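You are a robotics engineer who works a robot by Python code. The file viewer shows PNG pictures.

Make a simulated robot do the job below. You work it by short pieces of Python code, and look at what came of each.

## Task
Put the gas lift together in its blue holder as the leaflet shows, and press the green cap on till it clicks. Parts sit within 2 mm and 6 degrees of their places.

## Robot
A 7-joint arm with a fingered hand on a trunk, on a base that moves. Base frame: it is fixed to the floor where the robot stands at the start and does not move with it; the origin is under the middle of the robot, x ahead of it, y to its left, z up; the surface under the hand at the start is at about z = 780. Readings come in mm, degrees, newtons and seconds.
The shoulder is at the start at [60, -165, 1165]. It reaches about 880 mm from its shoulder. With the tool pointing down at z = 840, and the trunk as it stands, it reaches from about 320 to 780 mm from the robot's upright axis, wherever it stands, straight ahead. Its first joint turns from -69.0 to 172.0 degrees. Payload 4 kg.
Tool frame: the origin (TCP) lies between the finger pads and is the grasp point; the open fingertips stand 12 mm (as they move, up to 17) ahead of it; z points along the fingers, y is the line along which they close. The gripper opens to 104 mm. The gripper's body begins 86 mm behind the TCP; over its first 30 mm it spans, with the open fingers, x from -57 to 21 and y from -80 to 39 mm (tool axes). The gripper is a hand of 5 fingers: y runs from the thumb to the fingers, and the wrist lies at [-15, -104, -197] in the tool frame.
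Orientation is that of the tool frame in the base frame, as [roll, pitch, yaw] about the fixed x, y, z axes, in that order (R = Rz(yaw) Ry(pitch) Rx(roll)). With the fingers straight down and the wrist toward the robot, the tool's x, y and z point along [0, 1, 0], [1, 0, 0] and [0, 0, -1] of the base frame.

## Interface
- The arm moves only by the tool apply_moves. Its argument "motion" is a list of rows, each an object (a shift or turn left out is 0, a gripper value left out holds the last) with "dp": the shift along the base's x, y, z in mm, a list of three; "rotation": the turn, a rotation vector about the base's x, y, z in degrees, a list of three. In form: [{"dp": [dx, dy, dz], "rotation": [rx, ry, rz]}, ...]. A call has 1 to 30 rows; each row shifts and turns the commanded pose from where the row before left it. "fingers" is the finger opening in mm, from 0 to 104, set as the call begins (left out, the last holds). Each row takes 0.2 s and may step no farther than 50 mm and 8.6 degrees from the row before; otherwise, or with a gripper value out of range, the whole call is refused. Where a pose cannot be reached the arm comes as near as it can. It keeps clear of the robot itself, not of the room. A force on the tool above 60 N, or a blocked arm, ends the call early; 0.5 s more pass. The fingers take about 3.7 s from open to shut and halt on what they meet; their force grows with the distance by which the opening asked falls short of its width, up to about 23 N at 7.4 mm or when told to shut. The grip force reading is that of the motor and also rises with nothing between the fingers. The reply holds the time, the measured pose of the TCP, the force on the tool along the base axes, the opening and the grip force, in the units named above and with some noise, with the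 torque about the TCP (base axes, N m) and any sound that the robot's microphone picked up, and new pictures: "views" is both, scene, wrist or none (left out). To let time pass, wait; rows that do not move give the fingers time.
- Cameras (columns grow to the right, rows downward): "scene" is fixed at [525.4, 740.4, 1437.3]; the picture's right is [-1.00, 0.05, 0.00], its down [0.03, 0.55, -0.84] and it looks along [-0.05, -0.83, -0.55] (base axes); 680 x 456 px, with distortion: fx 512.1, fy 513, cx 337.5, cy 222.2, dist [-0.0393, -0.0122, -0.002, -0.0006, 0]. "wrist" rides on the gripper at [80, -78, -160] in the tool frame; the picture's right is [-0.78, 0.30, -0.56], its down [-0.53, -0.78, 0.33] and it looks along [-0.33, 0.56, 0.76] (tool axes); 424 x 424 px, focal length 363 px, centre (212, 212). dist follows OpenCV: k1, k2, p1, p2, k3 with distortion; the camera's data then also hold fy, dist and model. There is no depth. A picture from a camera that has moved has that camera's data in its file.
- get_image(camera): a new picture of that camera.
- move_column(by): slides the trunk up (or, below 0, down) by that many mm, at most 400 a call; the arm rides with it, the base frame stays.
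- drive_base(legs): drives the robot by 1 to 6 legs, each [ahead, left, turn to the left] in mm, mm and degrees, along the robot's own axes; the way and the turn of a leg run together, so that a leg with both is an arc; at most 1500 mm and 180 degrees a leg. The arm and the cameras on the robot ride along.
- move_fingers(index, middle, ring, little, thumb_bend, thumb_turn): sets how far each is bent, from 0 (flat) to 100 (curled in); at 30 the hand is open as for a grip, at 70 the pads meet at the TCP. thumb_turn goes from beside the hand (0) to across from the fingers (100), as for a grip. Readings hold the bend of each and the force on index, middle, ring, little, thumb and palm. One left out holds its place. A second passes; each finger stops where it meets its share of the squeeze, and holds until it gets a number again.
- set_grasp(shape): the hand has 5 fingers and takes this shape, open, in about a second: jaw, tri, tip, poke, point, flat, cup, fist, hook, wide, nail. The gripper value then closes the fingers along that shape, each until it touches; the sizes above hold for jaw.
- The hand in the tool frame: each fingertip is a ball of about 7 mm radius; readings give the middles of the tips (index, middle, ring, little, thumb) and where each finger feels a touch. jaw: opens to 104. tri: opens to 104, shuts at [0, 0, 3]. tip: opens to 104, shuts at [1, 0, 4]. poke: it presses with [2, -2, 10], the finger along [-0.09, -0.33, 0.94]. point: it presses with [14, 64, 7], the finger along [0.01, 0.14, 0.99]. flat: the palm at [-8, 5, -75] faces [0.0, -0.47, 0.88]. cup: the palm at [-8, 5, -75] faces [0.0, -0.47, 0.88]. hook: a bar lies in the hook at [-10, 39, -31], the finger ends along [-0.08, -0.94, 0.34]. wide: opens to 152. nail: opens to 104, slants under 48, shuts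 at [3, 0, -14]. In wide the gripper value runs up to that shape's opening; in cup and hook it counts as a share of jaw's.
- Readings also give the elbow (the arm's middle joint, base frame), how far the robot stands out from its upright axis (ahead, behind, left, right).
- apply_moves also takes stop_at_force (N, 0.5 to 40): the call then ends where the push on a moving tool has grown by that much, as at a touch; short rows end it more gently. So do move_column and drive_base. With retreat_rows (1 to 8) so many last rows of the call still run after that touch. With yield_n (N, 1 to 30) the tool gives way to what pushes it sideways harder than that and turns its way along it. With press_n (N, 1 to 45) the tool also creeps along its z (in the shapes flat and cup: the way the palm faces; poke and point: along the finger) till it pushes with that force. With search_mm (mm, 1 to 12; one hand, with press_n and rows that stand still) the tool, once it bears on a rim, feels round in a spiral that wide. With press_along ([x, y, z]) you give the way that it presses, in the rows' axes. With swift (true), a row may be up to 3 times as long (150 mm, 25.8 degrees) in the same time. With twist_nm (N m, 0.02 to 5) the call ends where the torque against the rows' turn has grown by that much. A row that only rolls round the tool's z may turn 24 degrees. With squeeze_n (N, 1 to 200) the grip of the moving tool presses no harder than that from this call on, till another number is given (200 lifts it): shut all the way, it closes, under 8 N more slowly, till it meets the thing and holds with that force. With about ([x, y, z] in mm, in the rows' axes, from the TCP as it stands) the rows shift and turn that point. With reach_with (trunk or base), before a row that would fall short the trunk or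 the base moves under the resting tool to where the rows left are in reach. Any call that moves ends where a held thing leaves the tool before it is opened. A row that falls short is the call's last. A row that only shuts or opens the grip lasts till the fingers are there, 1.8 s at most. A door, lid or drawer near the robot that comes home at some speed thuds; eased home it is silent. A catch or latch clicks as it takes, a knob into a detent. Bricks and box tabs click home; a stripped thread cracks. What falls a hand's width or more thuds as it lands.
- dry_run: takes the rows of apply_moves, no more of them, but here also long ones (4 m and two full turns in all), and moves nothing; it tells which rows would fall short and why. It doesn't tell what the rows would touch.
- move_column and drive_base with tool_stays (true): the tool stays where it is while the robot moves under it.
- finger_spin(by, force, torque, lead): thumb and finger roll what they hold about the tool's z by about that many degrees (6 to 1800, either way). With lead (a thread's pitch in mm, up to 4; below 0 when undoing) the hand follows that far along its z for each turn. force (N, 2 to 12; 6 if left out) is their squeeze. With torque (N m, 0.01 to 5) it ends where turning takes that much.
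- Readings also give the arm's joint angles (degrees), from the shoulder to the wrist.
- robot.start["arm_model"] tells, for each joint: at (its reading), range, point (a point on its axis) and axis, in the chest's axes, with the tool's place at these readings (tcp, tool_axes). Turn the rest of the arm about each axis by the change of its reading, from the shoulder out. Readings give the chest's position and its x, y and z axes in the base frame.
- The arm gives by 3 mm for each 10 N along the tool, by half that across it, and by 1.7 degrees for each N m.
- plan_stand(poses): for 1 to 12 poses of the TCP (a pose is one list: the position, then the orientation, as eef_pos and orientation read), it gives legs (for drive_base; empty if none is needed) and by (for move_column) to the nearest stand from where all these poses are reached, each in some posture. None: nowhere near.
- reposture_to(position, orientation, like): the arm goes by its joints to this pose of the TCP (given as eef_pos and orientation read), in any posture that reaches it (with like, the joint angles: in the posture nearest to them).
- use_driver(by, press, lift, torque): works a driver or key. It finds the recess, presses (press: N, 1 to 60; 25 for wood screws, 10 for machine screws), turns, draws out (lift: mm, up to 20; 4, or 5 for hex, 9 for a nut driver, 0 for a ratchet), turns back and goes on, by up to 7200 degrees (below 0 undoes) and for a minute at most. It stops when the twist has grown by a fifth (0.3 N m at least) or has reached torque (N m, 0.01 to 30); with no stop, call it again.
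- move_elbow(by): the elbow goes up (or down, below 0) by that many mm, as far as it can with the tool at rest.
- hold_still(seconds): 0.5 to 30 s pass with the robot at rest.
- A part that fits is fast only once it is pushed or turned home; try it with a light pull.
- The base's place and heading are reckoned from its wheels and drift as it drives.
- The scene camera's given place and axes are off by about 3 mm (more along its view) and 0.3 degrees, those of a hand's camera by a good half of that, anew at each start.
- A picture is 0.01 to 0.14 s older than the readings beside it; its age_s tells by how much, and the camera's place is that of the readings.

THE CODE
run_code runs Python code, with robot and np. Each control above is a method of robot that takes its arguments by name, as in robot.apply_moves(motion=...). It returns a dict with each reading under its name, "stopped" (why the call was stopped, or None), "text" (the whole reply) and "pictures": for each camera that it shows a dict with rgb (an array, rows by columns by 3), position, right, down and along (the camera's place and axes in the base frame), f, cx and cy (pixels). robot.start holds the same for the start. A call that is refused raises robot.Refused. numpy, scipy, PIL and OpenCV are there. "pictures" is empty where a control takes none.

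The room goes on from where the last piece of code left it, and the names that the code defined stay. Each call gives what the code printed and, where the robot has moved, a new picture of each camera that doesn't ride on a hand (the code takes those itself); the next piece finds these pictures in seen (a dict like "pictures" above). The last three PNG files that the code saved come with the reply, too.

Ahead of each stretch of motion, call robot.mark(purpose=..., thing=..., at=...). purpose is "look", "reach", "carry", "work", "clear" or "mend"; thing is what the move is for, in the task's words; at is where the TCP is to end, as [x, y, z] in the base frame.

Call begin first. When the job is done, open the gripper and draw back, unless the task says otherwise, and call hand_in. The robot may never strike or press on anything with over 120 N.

Request:
begin()

```text
The code runs in /workdir/runs/start0.
time: 0.0
eef_pos: [515.8, -354.2, 1143.3]
orientation: [179.9, 0.0, 90.0]
force: [1.1, 0.2, 0.1]
moment: [0.0, -0.03, -0.01]
finger_gap: 103.5
finger_force: 0.2
shape: jaw
bend: [30.0, 30.0, 30.0, 30.0, 30.0, 97.0]
finger forces: [0.1, 0.0, 0.0, 0.0, 0.1, 0.1]
fingertips: [[5.8, 57.6, 2.8], [-10.9, 58.7, 4.0], [-28.1, 59.8, 1.0], [-42.8, 57.3, -18.7], [-0.2, -59.1, 1.8]]
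joint angles: [-10.8, 116.1, 22.3, 103.5, 102.0, -59.2, 25.7]
elbow: [106.9, -467.8, 1315.6]
trunk travel left (down, up): [-660.0, 250.0]
robot x, y, heading: [-2.2, -3.2, 0.1]
stands out: [593.0, 240.0, 240.0, 548.0]
chest position: [1.8, -4.1, 1164.3]
chest axes: [[1.0, 0.0, -0.0016], [0.0, 1.0, 0.0037], [0.0016, -0.0037, 1.0]]
at 0 s; pictures: scene
```

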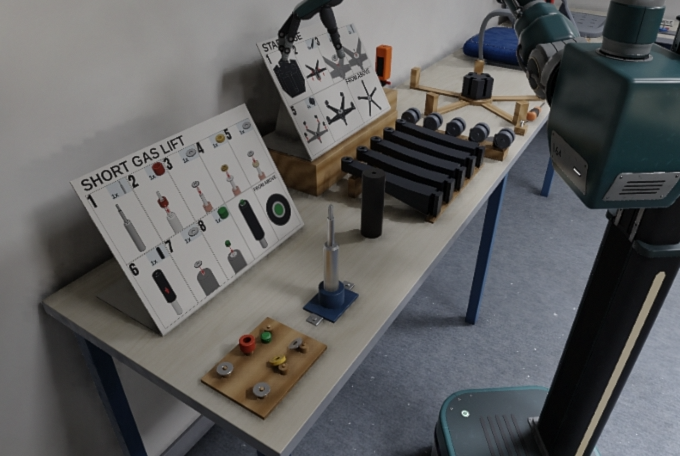

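```python
from PIL import Image
import cv2, os
print(robot.start.keys())
print(robot.start['arm_model'])
p=robot.get_image(camera='scene')
print(p.keys())
sc=p['pictures']['scene']
print({k:v for k,v in sc.items() if k!='rgb'})
def crop(img,box,s,name):
    im=Image.fromarray(img).crop(box)
    im=im.resize((int(im.width*s),int(im.height*s)),Image.LANCZOS); im.save(name)
ims=[robot.get_image(camera='scene')['pictures']['scene']['rgb'].astype(float) for i in range(12)]
avg0=np.mean(ims,0).astype(np.uint8)
crop(avg0,(60,90,320,345),4.5,'a.png')
crop(avg0,(190,160,400,430),4.5,'b.png')
w=robot.get_image(camera='wrist')['pictures']['wrist']
print({k:v for k,v in w.items() if k!='rgb'})
crop(w['rgb'],(0,0,424,424),2,'c.png')
```

```text
dict_keys(['stopped', 'text', 'time', 'eef_pos', 'orientation', 'force', 'moment', 'finger_gap', 'finger_force', 'shape', 'bend', 'finger forces', 'fingertips', 'joint angles', 'elbow', 'trunk travel left (down, up)', 'robot x, y, heading', 'stands out', 'chest position', 'chest axes', 'pictures', 'arm_model'])
{'at': [-10.81, 116.08, 22.29, 103.47, 101.97, -59.15, 25.65], 'range': [[-66.0, 170.0], [-23.0, 147.0], [-147.0, 147.0], [2.0, 144.0], [-164.0, 164.0], [-115.0, 115.0], [-172.0, 172.0]], 'point': [[58.1, -90.7, 0.3], [58.1, -160.7, 0.6], [66.5, -252.1, 45.0], [105.4, -462.2, 151.8], [206.4, -440.8, 166.8], [408.0, -360.0, 179.0], [441.2, -360.3, 135.2]], 'axis': [[0.0, -1.0, 0.0037], [-0.9826, 0.0007, 0.186], [0.0818, -0.8966, 0.4353], [-0.218, 0.4101, 0.8856], [0.9267, 0.3715, 0.0561], [0.3446, -0.8999, 0.2673], [0.6038, -0.0056, -0.7971]], 'slides': [False, False, False, False, False, False, False], 'tcp': [513.0, -346.3, -18.1], 'tool_axes': [[0.0006, 1.0, -0.0066], [1.0, -0.0006, 0.0025], [0.0025, -0.0066, -1.0]]}
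dict_keys(['stopped', 'text', 'taken', 'pictures'])
{'position': array([ 525.4,  740.4, 1437.3]), 'right': array([-0.9985,  0.0547,  0.    ]), 'down': array([ 0.03  ,  0.5478, -0.8361]), 'along': array([-0.0458, -0.8348, -0.5487]), 'f': 512.1, 'cx': 337.5, 'cy': 222.2, 'fy': 513.0, 'dist': array([-0.0393, -0.0122, -0.002 , -0.0006,  0.    ]), 'model': 'radial', 'age_s': 0.101}
{'position': array([ 440.3, -274.2, 1302.5]), 'right': array([ 0.2952, -0.7768,  0.5562]), 'down': array([-0.7775, -0.5337, -0.3328]), 'along': array([ 0.5555, -0.3342, -0.7615]), 'f': 362.8, 'cx': 212.0, 'cy': 212.0, 'age_s': 0.041}
at 0 s; pictures: a.png, b.png, c.png
```

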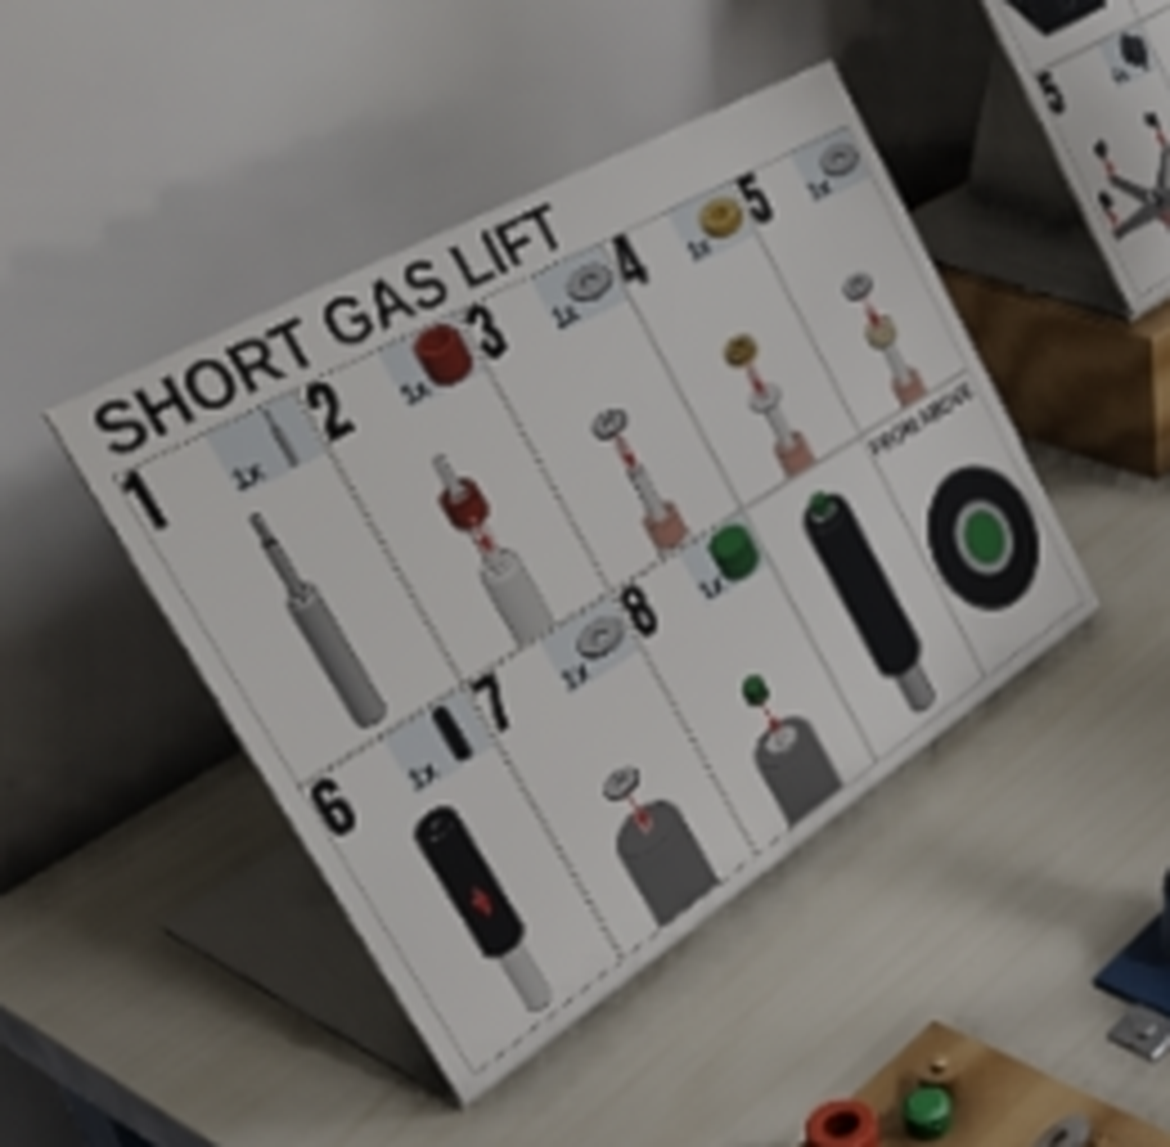

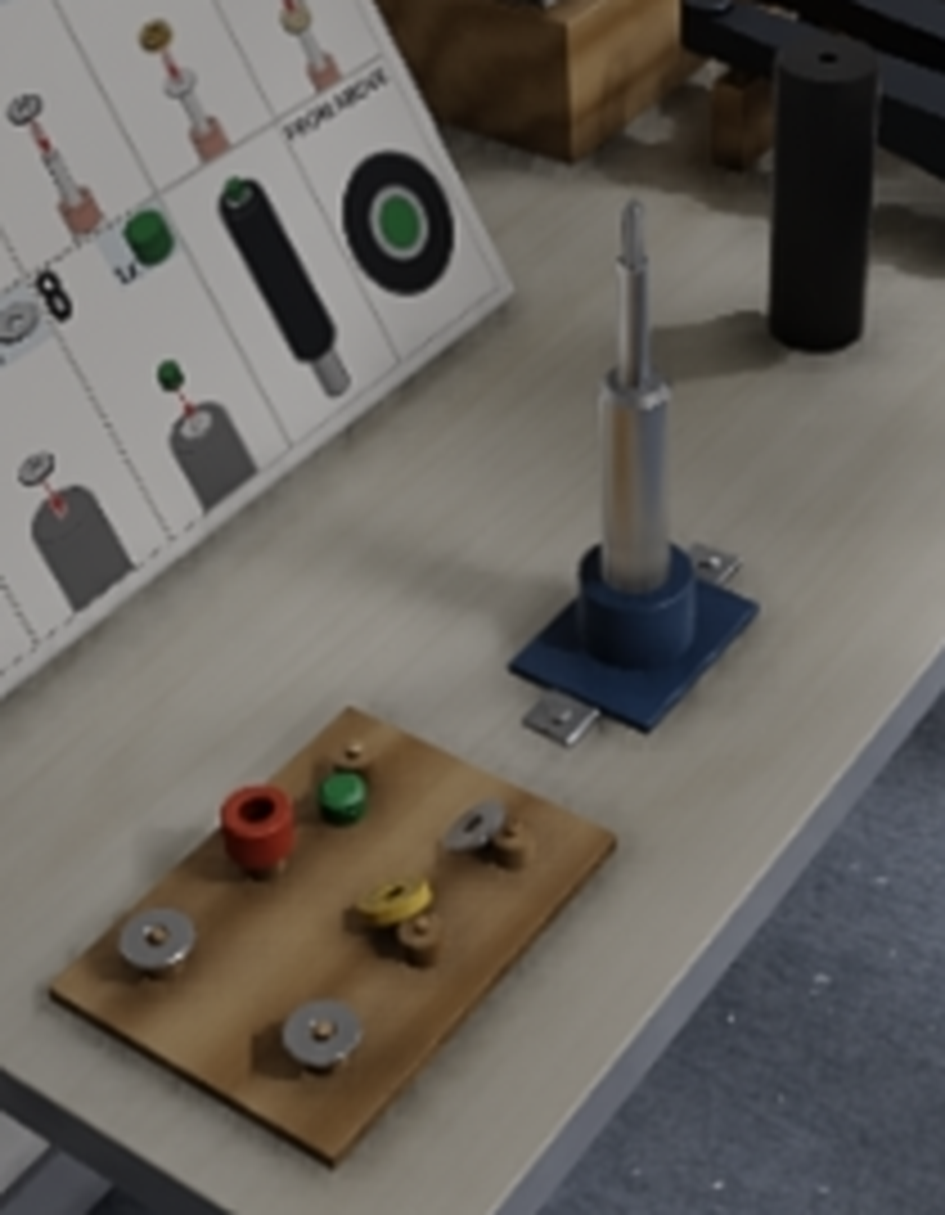

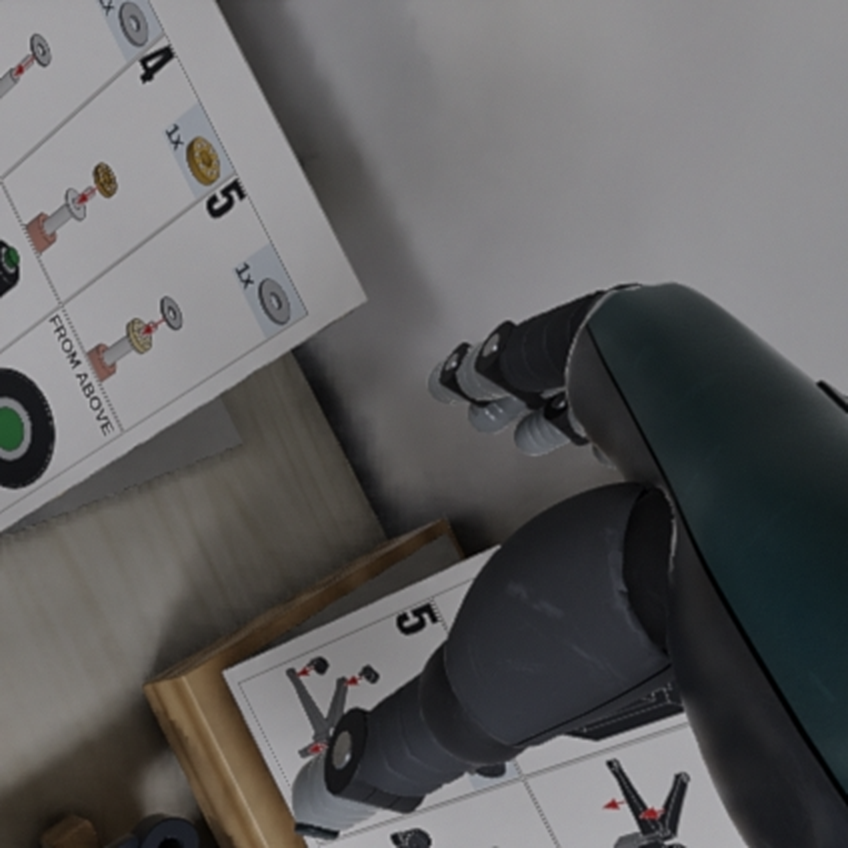

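```python
ims=[robot.get_image(camera='scene')['pictures']['scene']['rgb'].astype(float) for i in range(30)]
avg0=np.mean(ims,0)
def gam(a,g=0.7): return (255*(np.clip(a,0,255)/255.)**g).astype(np.uint8)
def cropg(img,box,s,name,step=10,g=0.75,grid=True):
    a=gam(np.asarray(img,float),g)
    im=Image.fromarray(a).crop(box)
    im=np.array(im.resize((int(im.width*s),int(im.height*s)),Image.BICUBIC))
    if grid:
        for u in range((box[0]//step+1)*step,box[2],step):
            x=int((u+0.5-box[0])*s); cv2.line(im,(x,0),(x,8),(0,255,255),1); cv2.putText(im,str(u),(x-12,20),0,0.4,(0,255,255),1)
        for v in range((box[1]//step+1)*step,box[3],step):
            y=int((v+0.5-box[1])*s); cv2.line(im,(0,y),(8,y),(0,255,255),1); cv2.putText(im,str(v),(10,y+4),0,0.4,(0,255,255),1)
    Image.fromarray(im).save(name); return im
cropg(avg0,(200,310,330,420),9,'a.png')
cropg(avg0,(295,160,395,330),7,'b.png')
def camR(c): return np.array([c['right'],c['down'],c['along']])
def ray(c,u,v):
    K=np.array([[c['f'],0,c['cx']],[0,c.get('fy',c['f']),c['cy']],[0,0,1]])
    d=np.array(c.get('dist',np.zeros(5)),float)
    x=cv2.undistortPoints(np.array([[[u,v]]],float),K,d)[0,0]
    r=camR(c).T@np.array([x[0],x[1],1]); return r/np.linalg.norm(r)
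def onz(c,u,v,z):
    r=ray(c,u,v); P=np.array(c['position'],float); return P+r*(z-P[2])/r[2]
def proj(c,P):
    P=np.atleast_2d(np.array(P,float))
    q=(P-c['position'])@camR(c).T
    K=np.array([[c['f'],0,c['cx']],[0,c.get('fy',c['f']),c['cy']],[0,0,1]])
    d=np.array(c.get('dist',np.zeros(5)),float)
    return cv2.projectPoints(q,np.zeros(3),np.zeros(3),K,d)[0][:,0,:]
np.set_printoptions(precision=2,suppress=True)
for n,(u,v) in dict(b1=(268,317),b2=(327,346),b3=(264,417),b4=(201,380),h1=(303,307),h2=(334,321),h3=(358,294),tube=(371.5,231),tc=(42,302),te1=(275,455),te2=(500,180)).items():
    print(n,onz(sc,u,v,785 if n[0] in 'bh' else 780))
```

```text
b1 [614.02  53.83 785.  ]
b2 [509.75 129.8  785.  ]
b3 [608.04 265.49 785.  ]
b4 [712.38 192.02 785.  ]
h1 [550.6   30.66 785.  ]
h2 [494.91  70.43 785.  ]
h3 [445.43   0.06 785.  ]
tube [ 395.12 -218.91  780.  ]
tc [1050.39  -11.74  780.  ]
te1 [589.59 324.74 780.  ]
te2 [  23.17 -441.2   780.  ]
at 0 s; pictures: a.png, b.png
```

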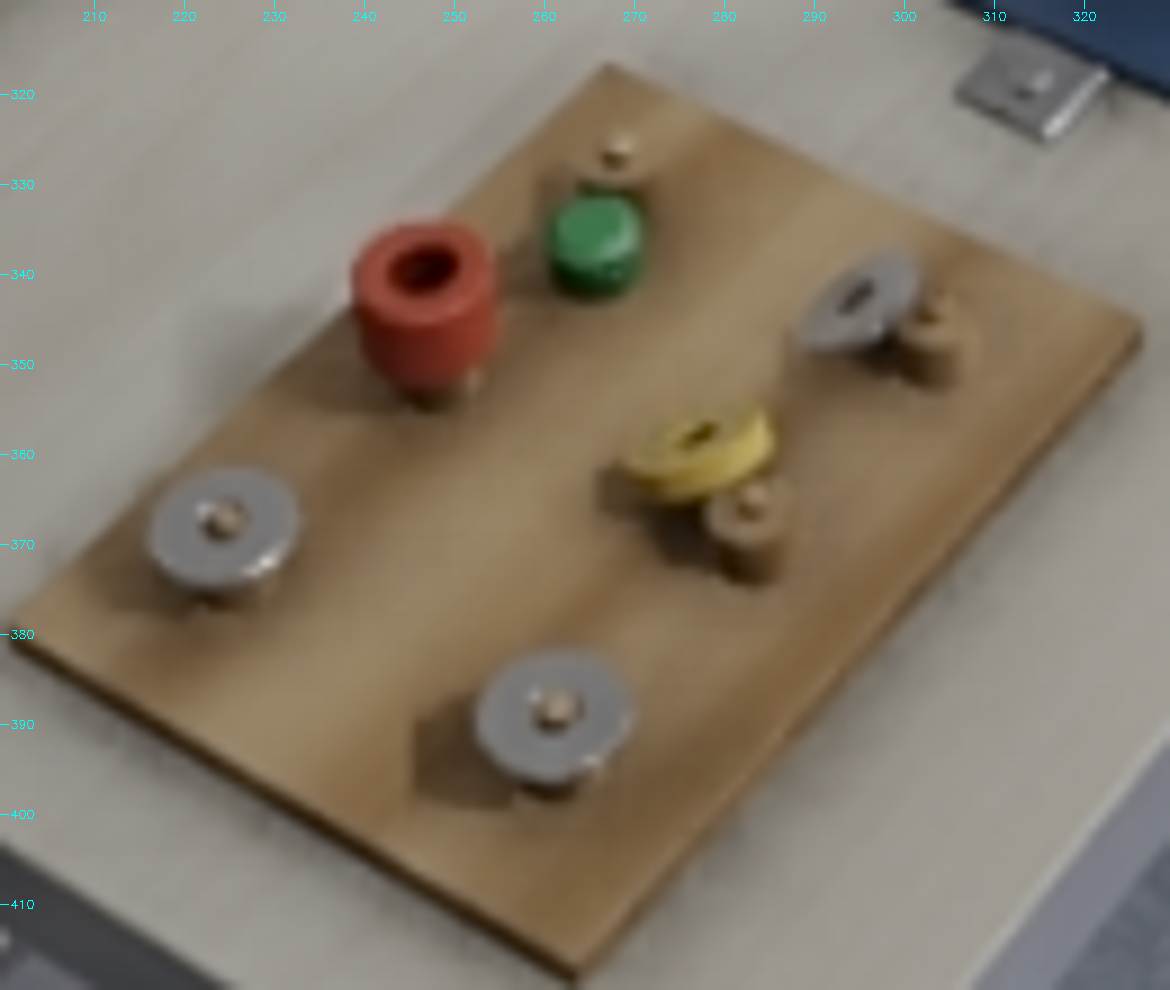

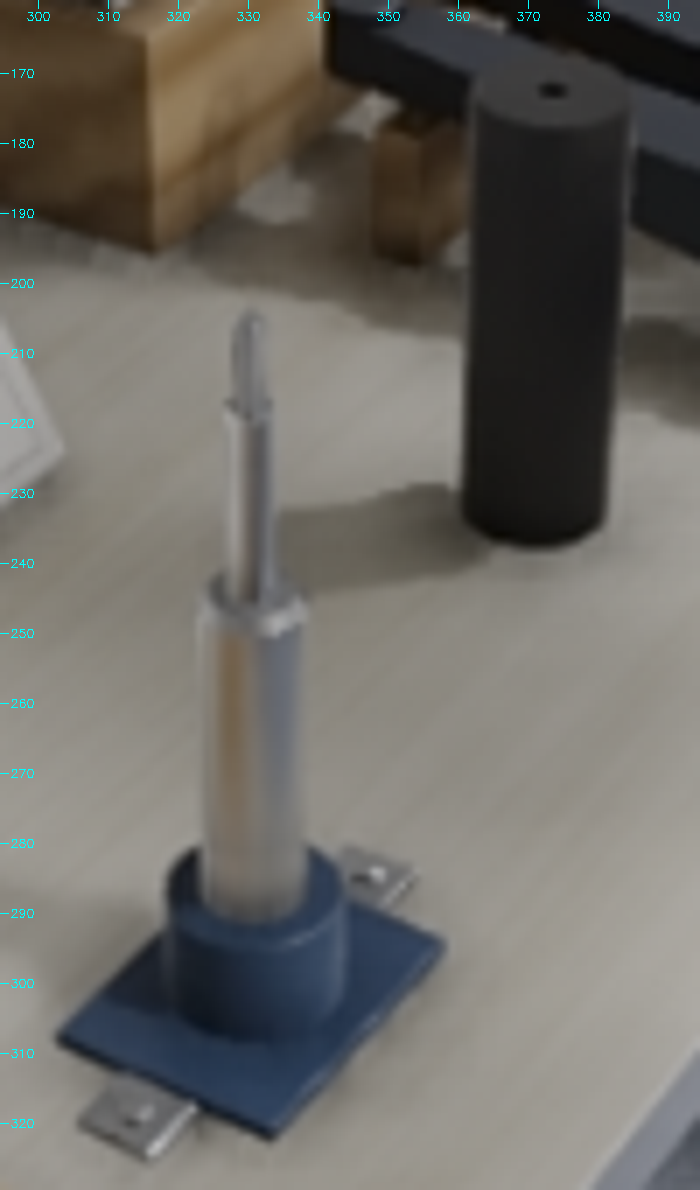

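```python
from scipy.spatial.transform import Rotation as Rot
def z_at(c,u,v,xy):
    r=ray(c,u,v);P=np.array(c['position'],float)
    t=np.dot(np.array(xy)-P[:2],r[:2])/np.dot(r[:2],r[:2]); return P+t*r
H=np.array([498,15.4])
for n,(u,v) in dict(tip=(330.3,204.5),sh=(330,217.5),cyl=(330.8,246),hold=(331,287)).items(): print(n,z_at(sc,u,v,H))
print('tube',z_at(sc,373.5,172.5,onz(sc,371,231.7,780)[:2]),onz(sc,371,231.7,780))
for n,(u,v,z) in dict(wA=(224.3,368,801),wB=(261,389,801),red=(246.5,339.5,820),cap=(265.7,335,800),capP=(268,328.5,798),bP=(282.3,367,798),wP=(303,346.5,798),bear=(277.5,358,800),wC=(294.8,343,797)).items():
    P=onz(sc,u,v,z); print(n,P,'mm/px',(P-sc['position'])@sc['along']/512)
print(onz(sc,163,336,780),onz(sc,304,225,780))
for yaw in (90,120,150):
    print(yaw,robot.plan_stand(poses=[[672,188,800,180,0,yaw],[612,232,800,180,0,yaw],[498,15,1150,180,0,yaw],[395,-219,900,180,0,yaw]])['text'])
```

```text
tip [497.57  15.42 996.22]
sh [498.27  15.39 970.67]
cyl [497.35  15.43 911.53]
hold [497.65  15.41 818.05]
tube [ 396.71 -216.18  931.21] [ 396.56 -216.16  780.  ]
wA [674.63 183.15 801.  ] mm/px 1.577146675896479
wB [613.65 227.04 801.  ] mm/px 1.5110272319376912
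red [641.4  141.53 820.  ] mm/px 1.6276046424041526
cap [613.41 113.31 800.  ] mm/px 1.6975555012428085
capP [610.64  96.05 798.  ] mm/px 1.7280925910122704
bP [582.99 183.02 798.  ] mm/px 1.5887644004786525
wP [550.02 140.93 798.  ] mm/px 1.660335869345863
bear [591.21 165.61 800.  ] mm/px 1.614269979048968
wC [563.83 131.39 797.  ] mm/px 1.6757234155166523
[796.59  87.46 780.  ] [ 548.79 -252.06  780.  ]
90 legs: [[75.0, 150.0, 0.0]]
by: 0.0
120 legs: [[75.0, 75.0, 0.0]]
by: 0.0
150 legs: [[150.0, 75.0, 0.0]]
by: 0.0
at 0 s; pictures: scene
```

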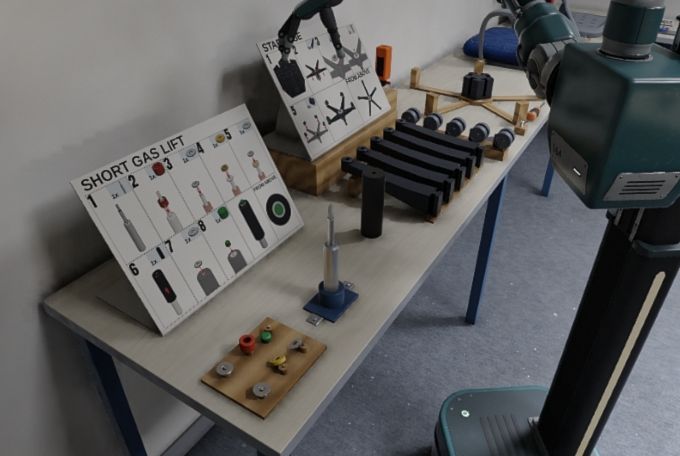

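```python
from scipy.optimize import least_squares
am=robot.start['arm_model']
AT=np.array(am['at']);RG=np.array(am['range']);PT=np.array(am['point']);AX=np.array(am['axis']);AX/=np.linalg.norm(AX,axis=1)[:,None]
def fk(q):
    R=np.eye(3);t=np.zeros(3);pts=[]
    for i in range(7):
        pts.append(R@PT[i]+t)
        Ri=cv2.Rodrigues(AX[i]*np.radians(q[i]-AT[i]))[0]
        t=R@(PT[i]-Ri@PT[i])+t;R=R@Ri
    return R@np.array(am['tcp'])+t,R@np.array(am['tool_axes']).T,pts
def RPY(o): return Rot.from_euler('xyz',o,degrees=True).as_matrix()
def Rdown(yaw): return RPY([180,0,yaw])
def Ry(a): return Rot.from_euler('y',a,degrees=True).as_matrix()
def Rx(a): return Rot.from_euler('x',a,degrees=True).as_matrix()
def Rz(a): return Rot.from_euler('z',a,degrees=True).as_matrix()
def ik(P,R,stand,q0=AT,cz=1164.3):
    Rb=Rz(stand[2]);p=Rb.T@(np.array(P)-np.array([stand[0]+2,stand[1],cz]));Rr=Rb.T@R
    mid=RG.mean(1);hw=(RG[:,1]-RG[:,0])/2
    def f(q):
        a,B,_=fk(q)
        return np.r_[(a-p),300*cv2.Rodrigues(B@Rr.T)[0].ravel(),3*((q-mid)/hw)**3]
    s=least_squares(f,q0,bounds=(RG[:,0],RG[:,1]),max_nfev=60)
    return s.x,np.linalg.norm(s.fun[:6]),np.min(np.minimum(s.x-RG[:,0],RG[:,1]-s.x)),Rb@fk(s.x)[2][3]+np.array([stand[0],stand[1],cz])
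poses=dict(wA=([675,183,803],Rdown(110)),wB=([614,227,803],Rdown(110)),wC=([564,131,800],Rdown(145)@Ry(30)),bear=([591,166,800],Rdown(115)@Ry(30)),pin=([498,15,1000],Rdown(110)),pinlo=([498,15,930],Rdown(110)),pinhi=([498,15,1150],Rdown(100)),tube=([397,-216,910],Rdown(80)))
print((Rdown(145)@Ry(30))[:,2])
for stand in [(75,75,0),(75,150,0),(100,200,0),(130,130,0),(100,130,20),(60,200,20)]:
    print(stand)
    for n,(P,R) in poses.items():
        q,e,m,el=ik(P,R,stand); print('  ',n,q.round(),round(e,1),round(m),el.round())
print('legs',onz(sc,470,322,0),onz(sc,545,195,0))
```

```text
[-0.41  0.29 -0.87]
(75, 75, 0)
   wA [-66. 147.  44. 112.  44. -28.  91.] 174.7 0 [ 406. -259. 1272.]
   wB [-66. 147.  47. 120.  41. -33.  96.] 189.1 0 [ 406. -258. 1273.]
   wC [-66. 147.  36. 110. 164. -12. -39.] 108.6 0 [ 406. -261. 1270.]
   bear [-66. 147.  34. 115. 164.   9. -18.] 116.9 0 [ 406. -261. 1269.]
   pin [-46. 135.  49. 138.  65. -50.  81.] 0.1 6 [ 322. -315. 1331.]
   pinlo [-56. 138.  44. 137.  46. -50.  93.] 0.1 7 [ 359. -301. 1300.]
   pinhi [-32. 135.  63. 128.  97. -66.  70.] 0.0 12 [ 274. -313. 1376.]
   tube [-30.  51.  33. 144.  48. -85.  34.] 28.4 0 [  45. -357.  979.]
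(75, 150, 0)
   wA [-66. 147.  29. 107. 164.  15. -34.] 147.9 0 [ 405. -187. 1268.]
   wB [-66. 147.  42. 118.  39. -32.  97.] 134.9 0 [ 406. -184. 1271.]
   wC [-66. 147.  33. 106. 164. -17. -42.] 82.8 0 [ 406. -186. 1269.]
   bear [-66. 147.  28. 111. 133.   8.  10.] 72.2 0 [ 405. -188. 1268.]
   pin [-33. 122.  33. 138.  69. -44.  64.] 0.1 6 [ 252. -292. 1316.]
   pinlo [-45. 126.  28. 138.  47. -41.  80.] 0.1 6 [ 291. -280. 1300.]
   pinhi [-22. 123.  51. 129.  99. -65.  57.] 0.0 15 [ 219. -285. 1347.]
   tube [-33.  41.  47. 140.  52. -85.  18.] 0.1 4 [  11. -247.  953.]
(100, 200, 0)
   wA [-66. 147.  25. 108. 164.  17. -35.] 109.8 0 [ 430. -138. 1267.]
   wB [-66. 147.  25. 117. 164.  25. -35.] 125.7 0 [ 430. -138. 1267.]
   wC [-66. 140.  30. 107. 164. -20. -49.] 68.0 0 [ 408. -172. 1258.]
   bear [-66. 147.  22. 111. 112.  13.  30.] 39.5 0 [ 430. -139. 1267.]
   pin [-17. 109.  17. 141.  74. -47.  49.] 0.1 3 [ 210. -279. 1274.]
   pinlo [-31. 113.  14. 141.  51. -39.  65.] 0.1 3 [ 244. -272. 1273.]
   pinhi [ -8. 114.  39. 132. 101. -67.  48.] 0.0 12 [ 194. -265. 1314.]
   tube [-34.  36.  57. 135.  58. -86.   5.] 0.1 9 [  18. -175.  941.]
(130, 130, 0)
   wA [-66. 147.  28. 114. 164.  21. -34.] 147.9 0 [ 460. -208. 1268.]
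   wB [-66. 147.  43. 125.  36. -36. 102.] 138.4 0 [ 461. -204. 1272.]
   wC [-66. 147.  32. 113. 164. -10. -42.] 69.9 0 [ 461. -207. 1269.]
   bear [-66. 147.  28. 119. 154.  14. -11.] 68.5 0 [ 460. -208. 1268.]
   pin [-31. 124.  35. 144.  71. -47.  70.] 20.6 0 [ 306. -305. 1328.]
   pinlo [-45. 128.  29. 144.  45. -44.  87.] 20.8 0 [ 354. -292. 1307.]
   pinhi [-17. 123.  54. 138. 102. -68.  64.] 0.0 6 [ 256. -306. 1353.]
   tube [-37.  32.  55. 144.  58. -88.   9.] 22.2 0 [  30. -224.  933.]
(100, 130, 20)
   wA [-66. 147.  27. 109.  33. -34. 115.] 21.1 0 [ 526.  -75. 1268.]
   wB [-66. 147.  32. 119.  34. -43. 117.] 42.7 0 [ 526.  -73. 1269.]
   wC [ 16.  59. -32. 105.  94. -53.  -9.] 0.0 39 [ 372. -248.  995.]
   bear [-66. 143.   9. 115. 131.  29.  19.] 0.3 0 [ 521. -100. 1260.]
   pin [-14.  75.  32. 144.  72. -87.  45.] 35.3 0 [ 321. -314. 1088.]
   pinlo [-22.  65.  23. 144.  55. -81.  40.] 35.9 0 [ 284. -305. 1031.]
   pinhi [ 28. 114.  10. 141. 103. -77.  61.] 0.1 3 [ 268. -308. 1300.]
   tube [  40.  146. -100.  144.   -1.  -15.  108.] 7.7 0 [ 113. -256. 1369.]
(60, 200, 20)
   wA [-66. 144.  20. 102.  29. -25. 114.] 0.2 0 [ 482.  -24. 1262.]
   wB [-66. 147.  23. 113.  27. -37. 121.] 4.1 0 [ 486.   -6. 1267.]
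   wC [ 11.  58. -18.  95. 100. -64. -22.] 0.0 49 [ 318. -181.  987.]
   bear [-65. 127.  12. 107. 101.  15.  37.] 0.1 1 [ 445. -118. 1236.]
   pin [-29.  62.  52. 141.  71. -88.  28.] 0.1 3 [ 220. -242. 1035.]
   pinlo [-30.  52.  41. 141.  58. -83.  21.] 0.1 3 [ 183. -221.  987.]
   pinhi [ 49. 113. -18. 132. 100. -76.  44.] 0.0 12 [ 197. -256. 1264.]
   tube [ 41. 142. -96. 131.  27.  -8.  83.] 0.1 5 [  86. -201. 1355.]
legs [ -79.33 -698.68    0.  ] [ -771.46 -1657.92     0.  ]
at 0 s; pictures: none, as the robot has not moved
```

```python
qn=np.array([16,70,-20,100,90,-55,10.])
for stand in [(75,75,0),(75,150,0),(50,150,0),(100,130,0),(60,100,10),(40,130,15),(40,100,25)]:
    print(stand)
    for n,(P,R) in poses.items():
        q,e,m,el=ik(P,R,stand,qn); print('  ',n,q.round(),round(e,1),round(m),el.round())
```

```text
(75, 75, 0)
   wA [ 61.  14. -78.  82.  34. -65.  51.] 0.0 37 [ 429. -150. 1009.]
   wB [ 62.  11. -83.  90.  30. -71.  63.] 0.0 34 [ 431. -131. 1007.]
   wC [ 46.  29. -60.  87.  87. -60.  -7.] 0.0 52 [ 361. -239.  963.]
   bear [ 45.  30. -65.  97.  54. -47.  42.] 0.0 47 [ 355. -240.  957.]
   pin [ 94.  54. -87. 138.  63. -76.  67.] 0.1 6 [ 347. -350. 1183.]
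   pinlo [ 77.  54. -85. 137.  48. -76.  67.] 0.1 7 [ 343. -350. 1120.]
   pinhi [123.  49. -88. 128.  89. -85.  71.] 0.0 16 [ 333. -328. 1296.]
   tube [ 70. 106. -89. 144.  47. -54.  63.] 28.3 0 [  65. -418. 1191.]
(75, 150, 0)
   wA [ 58.  25. -73.  89.  36. -64.  46.] 0.0 48 [ 405. -135. 1002.]
   wB [ 58.  23. -79.  99.  30. -70.  58.] 0.0 45 [ 409. -124. 1000.]
   wC [ 43.  38. -54.  88.  93. -63. -15.] 0.0 52 [ 333. -206.  970.]
   bear [ 38.  38. -54. 100.  62. -49.  29.] 0.0 44 [ 315. -206.  953.]
   pin [ 84.  70. -76. 138.  67. -73.  51.] 0.1 6 [ 268. -323. 1157.]
   pinlo [ 65.  69. -71. 138.  52. -69.  52.] 0.1 6 [ 261. -322. 1114.]
   pinhi [119.  63. -83. 129.  90. -86.  58.] 0.0 15 [ 284. -303. 1252.]
   tube [-33.  41.  47. 140.  52. -85.  18.] 0.1 4 [  11. -248.  953.]
(50, 150, 0)
   wA [ 58.  22. -71.  83.  37. -62.  42.] 0.0 45 [ 386. -122. 1003.]
   wB [ 59.  21. -78.  94.  32. -68.  55.] 0.0 44 [ 388. -116. 1002.]
   wC [ 46.  35. -54.  82.  94. -65. -18.] 0.0 50 [ 323. -191.  972.]
   bear [ 42.  36. -56.  94.  66. -48.  26.] 0.0 50 [ 306. -197.  960.]
   pin [ 81.  67. -73. 134.  67. -73.  48.] 0.1 10 [ 257. -316. 1149.]
   pinlo [ 66.  67. -72. 133.  54. -68.  50.] 0.0 11 [ 250. -316. 1111.]
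   pinhi [117.  61. -84. 125.  88. -85.  56.] 0.0 19 [ 270. -297. 1253.]
   tube [-31.  47.  42. 137.  51. -83.  22.] 0.1 7 [   7. -268.  967.]
(100, 130, 0)
   wA [ 58.  24. -76.  93.  33. -66.  51.] 0.0 47 [ 432. -151. 1002.]
   wB [ 59.  21. -82. 102.  29. -73.  63.] 0.0 42 [ 438. -133. 1000.]
   wC [ 42.  38. -56.  94.  90. -60. -10.] 0.0 50 [ 351. -229.  966.]
   bear [ 36.  37. -56. 104.  56. -49.  36.] 0.0 40 [ 334. -223.  946.]
   pin [ 88.  68. -80. 143.  65. -75.  58.] 0.1 1 [ 305. -338. 1164.]
   pinlo [ 68.  67. -75. 143.  49. -72.  59.] 0.1 1 [ 297. -337. 1114.]
   pinhi [122.  61. -84. 133.  92. -87.  65.] 0.0 11 [ 313. -317. 1265.]
   tube [ 55. 120. -82. 144.  46. -37.  61.] 9.2 0 [  35. -335. 1255.]
(60, 100, 10)
   wA [ 58.  29. -72.  89.  35. -65.  52.] 0.0 50 [ 430. -150. 1009.]
   wB [ 59.  26. -79.  97.  30. -72.  63.] 0.0 43 [ 436. -132. 1008.]
   wC [ 38.  42. -49.  91.  90. -60. -10.] 0.0 53 [ 354. -232.  968.]
   bear [ 36.  42. -52. 101.  56. -47.  39.] 0.0 43 [ 345. -233.  960.]
   pin [ 86.  73. -78. 141.  64. -77.  60.] 0.1 3 [ 318. -342. 1162.]
   pinlo [ 65.  72. -72. 141.  49. -72.  62.] 0.1 3 [ 311. -342. 1121.]
   pinhi [122.  65. -86. 131.  88. -91.  66.] 0.0 13 [ 332. -318. 1255.]
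   tube [ 56. 124. -86. 144.  43. -39.  68.] 13.8 0 [  55. -362. 1263.]
(40, 130, 15)
   wA [ 57.  39. -71.  91.  38. -62.  50.] 0.0 53 [ 417. -142. 1022.]
   wB [ 56.  36. -74. 100.  31. -69.  61.] 0.0 44 [ 419. -127. 1012.]
   wC [ 32.  48. -40.  89.  94. -62. -15.] 0.0 53 [ 337. -210.  974.]
   bear [ 30.  49. -44. 101.  63. -45.  33.] 0.0 43 [ 326. -217.  971.]
   pin [ 68.  85. -60. 139.  67. -72.  52.] 0.1 5 [ 270. -324. 1158.]
   pinlo [ 46.  85. -54. 139.  52. -65.  56.] 0.1 5 [ 267. -325. 1142.]
   pinhi [118.  75. -81. 130.  87. -94.  59.] 0.0 14 [ 310. -299. 1219.]
   tube [ 51. 131. -87. 141.  40. -31.  72.] 0.1 3 [  51. -312. 1298.]
(40, 100, 25)
   wA [ 56.  49. -71.  95.  37. -62.  58.] 0.0 49 [ 447. -156. 1039.]
   wB [ 55.  44. -73. 103.  31. -71.  67.] 0.0 41 [ 449. -135. 1023.]
   wC [ 19.  54. -27.  94.  93. -59. -11.] 0.0 50 [ 353. -230.  976.]
   bear [ 23.  59. -40. 105.  59. -39.  44.] 0.0 39 [ 360. -241.  999.]
   pin [ 27. 104. -25. 144.  67. -61.  63.] 0.1 0 [ 284. -329. 1241.]
   pinlo [-22.  72.  20. 143.  49. -78.  51.] 0.1 1 [ 280. -325. 1068.]
   pinhi [ 17. 114.  13. 134.  96. -76.  62.] 0.0 10 [ 269. -310. 1309.]
   tube [ 42. 141. -93. 144.  18. -24.  97.] 3.9 0 [ 101. -300. 1351.]
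at 0 s; pictures: none, as the robot has not moved
```

```python
poses['wA']=([675,183,803],Rdown(120));poses['wB']=([614,227,803],Rdown(120));poses['red']=([641,141,815],Rdown(120))
for stand in [(0,0,0),(0,80,0),(30,60,0),(0,0,12),(0,60,8)]:
    print(stand)
    for n,(P,R) in poses.items():
        q,e,m,el=ik(P,R,stand,qn); print('  ',n,q.round(),round(e,1),round(m),el.round())
S=robot.start
def plan(P0,R0,wps,step=45,astep=7.5):
    rows=[];P=np.array(P0,float);R=R0
    for (P1,R1) in wps:
        d=np.array(P1,float)-P; rv=Rot.from_matrix(R1@R.T).as_rotvec(degrees=True)
        n=int(max(1,np.ceil(np.linalg.norm(d)/step),np.ceil(np.linalg.norm(rv)/astep)))
        rows+=[dict(dp=list(d/n),rotation=list(rv/n)) for i in range(n)]
        P=np.array(P1,float);R=R1
    return rows
for n in ('wA','wB','wC'):
    print(robot.dry_run(motion=plan(S['eef_pos'],RPY(S['orientation']),[([520,50,1080],Rdown(110)),poses[n]]))['text'])
```

```text
(0, 0, 0)
   wA [ 68.  -5. -79.  46.  50. -49.  27.] 0.0 18 [ 373. -114. 1044.]
   wB [ 66.  -5. -82.  59.  42. -56.  41.] 0.0 18 [ 368. -114. 1032.]
   wC [ 56.  12. -62.  61.  90. -60. -15.] 0.0 35 [ 341. -216.  984.]
   bear [ 56.  14. -71.  73.  62. -42.  37.] 0.0 37 [ 339. -227.  985.]
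   pin [ 95.  37. -90. 119.  62. -74.  67.] 0.0 25 [ 340. -349. 1191.]
   pinlo [ 82.  37. -88. 119.  50. -74.  67.] 0.0 25 [ 339. -349. 1126.]
   pinhi [119.  33. -91. 110.  84. -81.  70.] 0.0 34 [ 317. -327. 1311.]
   tube [ 54.  79. -67. 144.  40. -79.  78.] 0.1 0 [ 131. -491. 1123.]
   red [ 65.   7. -77.  67.  45. -56.  34.] 0.0 30 [ 369. -184. 1029.]
(0, 80, 0)
   wA [ 65.   8. -74.  60.  49. -52.  24.] 0.0 31 [ 367. -112. 1026.]
   wB [ 63.   8. -78.  73.  41. -58.  38.] 0.0 31 [ 362. -112. 1015.]
   wC [ 53.  21. -57.  66.  92. -64. -20.] 0.0 44 [ 322. -188.  978.]
   bear [ 52.  24. -65.  79.  67. -45.  28.] 0.0 47 [ 313. -204.  976.]
   pin [ 90.  51. -84. 123.  64. -73.  56.] 0.0 21 [ 287. -332. 1168.]
   pinlo [ 76.  51. -81. 123.  52. -71.  56.] 0.0 21 [ 282. -332. 1112.]
   pinhi [117.  46. -89. 115.  84. -82.  61.] 0.0 29 [ 281. -310. 1281.]
   tube [ 21.  97. -38. 138.  45. -57.  72.] 0.1 6 [  62. -420. 1199.]
   red [ 62.  18. -72.  76.  46. -57.  28.] 0.0 41 [ 351. -171. 1016.]
(30, 60, 0)
   wA [ 64.   9. -76.  67.  44. -55.  31.] 0.0 32 [ 394. -135. 1019.]
   wB [ 62.   8. -80.  78.  37. -61.  44.] 0.0 31 [ 391. -127. 1011.]
   wC [ 51.  23. -59.  74.  90. -61. -13.] 0.0 46 [ 342. -217.  970.]
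   bear [ 52.  25. -70.  86.  61. -43.  38.] 0.0 48 [ 342. -230.  979.]
   pin [ 93.  49. -87. 128.  63. -75.  63.] 0.0 16 [ 325. -345. 1179.]
   pinlo [ 78.  49. -84. 128.  49. -74.  63.] 0.0 16 [ 321. -345. 1118.]
   pinhi [120.  44. -89. 120.  86. -83.  67.] 0.0 24 [ 311. -323. 1295.]
   tube [ 51.  96. -68. 144.  43. -62.  73.] 4.5 0 [  79. -441. 1183.]
   red [ 60.  18. -72.  82.  42. -61.  34.] 0.0 41 [ 376. -190. 1006.]
(0, 0, 12)
   wA [ 64.  13. -72.  61.  43. -55.  33.] 0.0 36 [ 401. -140. 1025.]
   wB [ 63.  11. -76.  71.  37. -61.  46.] 0.0 34 [ 397. -130. 1018.]
   wC [ 49.  27. -53.  72.  87. -59. -10.] 0.0 50 [ 355. -233.  970.]
   bear [ 55.  31. -71.  83.  59. -40.  46.] 0.0 54 [ 368. -247.  996.]
   pin [ 94.  53. -88. 126.  61. -78.  69.] 0.0 18 [ 360. -352. 1182.]
   pinlo [ 79.  53. -85. 126.  48. -76.  69.] 0.0 18 [ 358. -352. 1125.]
   pinhi [122.  47. -93. 117.  83. -87.  73.] 0.0 27 [ 345. -330. 1295.]
   tube [ 70.  97. -87. 144.  43. -68.  80.] 21.3 0 [ 139. -482. 1175.]
   red [ 62.  23. -72.  78.  42. -60.  39.] 0.0 46 [ 394. -201. 1020.]
(0, 60, 8)
   wA [ 62.  16. -71.  66.  45. -55.  29.] 0.0 39 [ 385. -128. 1018.]
   wB [ 61.  16. -75.  77.  38. -61.  42.] 0.0 39 [ 382. -123. 1011.]
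   wC [ 48.  29. -52.  72.  90. -63. -15.] 0.0 52 [ 335. -208.  972.]
   bear [ 52.  33. -67.  84.  65. -41.  37.] 0.0 56 [ 339. -227.  990.]
   pin [ 90.  58. -84. 127.  63. -75.  60.] 0.0 17 [ 311. -341. 1168.]
   pinlo [ 74.  58. -79. 127.  50. -72.  60.] 0.0 17 [ 307. -340. 1116.]
   pinhi [119.  52. -90. 119.  84. -86.  65.] 0.0 25 [ 308. -318. 1276.]
   tube [ 39. 106. -61. 143.  41. -54.  80.] 0.1 1 [  85. -425. 1233.]
   red [ 60.  26. -71.  81.  44. -59.  33.] 0.0 49 [ 372. -186. 1017.]
would fall short: row 10, 11, 12, 13, 14, 15, 16, 17, 18 (row 10: joint 1, 2 at its end (1 is at the shoulder); short by 31.0 mm and 1.0 degrees; another posture of the arm reaches the last pose; with reach_with the robot looks for a place from which the rows are in reach)
fingertips at the last pose, as now bent (base frame): [[722.0, 217.0, 801.0], [731.0, 203.0, 800.0], [740.0, 188.0, 804.0], [746.0, 174.0, 823.0], [624.0, 154.0, 802.0]]
would fall short: row 10, 11, 12, 13, 14, 15, 16, 17, 18 (row 10: joint 1, 2 at its end (1 is at the shoulder); short by 31.0 mm and 1.0 degrees; another posture of the arm reaches the last pose; with reach_with the robot looks for a place from which the rows are in reach)
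fingertips at the last pose, as now bent (base frame): [[661.0, 261.0, 801.0], [670.0, 247.0, 800.0], [679.0, 232.0, 804.0], [685.0, 218.0, 823.0], [563.0, 198.0, 802.0]]
would fall short: row 10, 12, 13, 14, 15, 16, 17 (row 10: joint 1, 2 at its end (1 is at the shoulder); short by 31.0 mm and 1.0 degrees; another posture of the arm reaches the last pose; with reach_with the robot looks for a place from which the rows are in reach)
fingertips at the last pose, as now bent (base frame): [[591.0, 183.0, 801.0], [604.0, 176.0, 792.0], [617.0, 166.0, 787.0], [635.0, 152.0, 796.0], [529.0, 84.0, 799.0]]
at 0 s; pictures: scene
```

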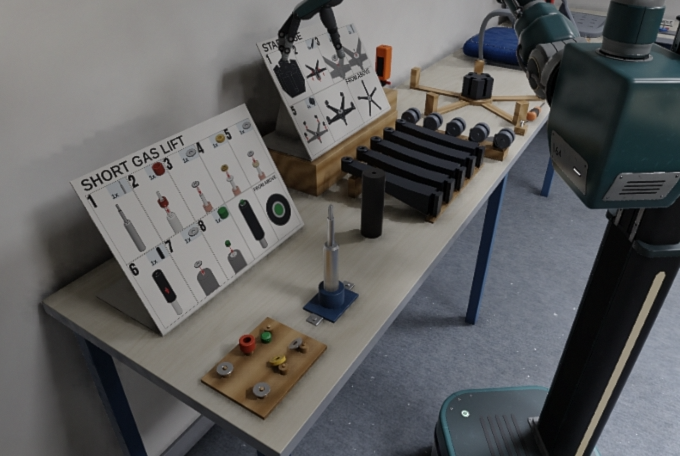

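```python
def eul(R): return list(Rot.from_matrix(R).as_euler('xyz',degrees=True))
for st in [(0,0),(0,80),(0,120),(20,120),(0,160),(30,160)]:
    out=[]
    for n,(P,R) in poses.items():
        r=robot.plan_stand(poses=[[P[0]-st[0],P[1]-st[1],P[2]]+eul(R)])
        out.append((n,r.get('legs'),r.get('by')))
    print(st,[o for o in out if o[1] or o[2]])
for stand in [(0,120,0),(0,160,0)]:
    print(stand)
    for n,(P,R) in poses.items():
        q,e,m,el=ik(P,R,stand,qn); print('  ',n,q.round(),round(e,1),round(m),el.round())
```

```text
(0, 0) [('wA', [[75.0, 75.0, 0.0]], 0.0), ('wB', [[75.0, 75.0, 0.0]], 0.0), ('wC', [[75.0, 0.0, 0.0]], 0.0), ('bear', [], -100.0), ('red', [[75.0, 0.0, 0.0]], 0.0)]
(0, 80) [('wA', [[75.0, 0.0, 0.0]], 0.0), ('wB', [[0.0, 75.0, 0.0]], 0.0), ('wC', [[75.0, 0.0, 0.0]], 0.0), ('bear', [], -100.0), ('red', [], -100.0)]
(0, 120) [('wA', [[75.0, 0.0, 0.0]], 0.0), ('wB', [], -100.0), ('wC', [[75.0, 0.0, 0.0]], 0.0), ('red', [], -100.0)]
(20, 120) [('wA', [[75.0, 0.0, 0.0]], 0.0), ('wC', [], -100.0)]
(0, 160) [('wA', [[75.0, 0.0, 0.0]], 0.0), ('wC', [[75.0, 0.0, 0.0]], 0.0)]
(30, 160) [('wA', [], -100.0), ('wC', [], -100.0)]
(0, 120, 0)
   wA [ 63.  14. -72.  65.  49. -53.  22.] 0.0 37 [ 359. -104. 1020.]
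   wB [ 60.  14. -73.  78.  40. -60.  34.] 0.0 37 [ 350. -104. 1002.]
   wC [ 52.  25. -55.  67.  94. -67. -23.] 0.0 48 [ 312. -171.  979.]
   bear [ 50.  29. -62.  81.  70. -46.  23.] 0.0 52 [ 299. -188.  974.]
   pin [ 87.  58. -80. 124.  65. -71.  49.] 0.0 20 [ 257. -317. 1159.]
   pinlo [ 72.  57. -76. 124.  54. -68.  49.] 0.0 20 [ 250. -316. 1108.]
   pinhi [116.  52. -87. 116.  84. -82.  56.] 0.0 28 [ 260. -296. 1265.]
   tube [-25.  62.  27. 134.  48. -78.  38.] 0.0 10 [  11. -345. 1020.]
   red [ 60.  24. -70.  79.  48. -57.  25.] 0.0 47 [ 339. -160. 1013.]
(0, 160, 0)
   wA [ 61.  19. -69.  68.  50. -54.  18.] 0.0 42 [ 349.  -93. 1014.]
   wB [ 57.  19. -69.  82.  40. -60.  30.] 0.0 42 [337. -95. 993.]
   wC [ 51.  29. -53.  67.  96. -69. -26.] 0.0 46 [ 302. -151.  981.]
   bear [ 51.  34. -64.  82.  77. -44.  18.] 0.0 57 [ 290. -177.  988.]
   pin [ 83.  64. -76. 123.  68. -70.  42.] 0.0 21 [ 225. -297. 1151.]
   pinlo [ 67.  63. -71. 123.  57. -66.  43.] 0.0 21 [ 218. -296. 1107.]
   pinhi [114.  58. -85. 116.  85. -83.  50.] 0.0 28 [ 237. -278. 1248.]
   tube [-25.  57.  33. 129.  51. -78.  27.] 0.0 15 [  -2. -292.  999.]
   red [ 60.  29. -69.  81.  51. -56.  21.] 0.0 52 [ 327. -148. 1016.]
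at 0 s; pictures: scene
```

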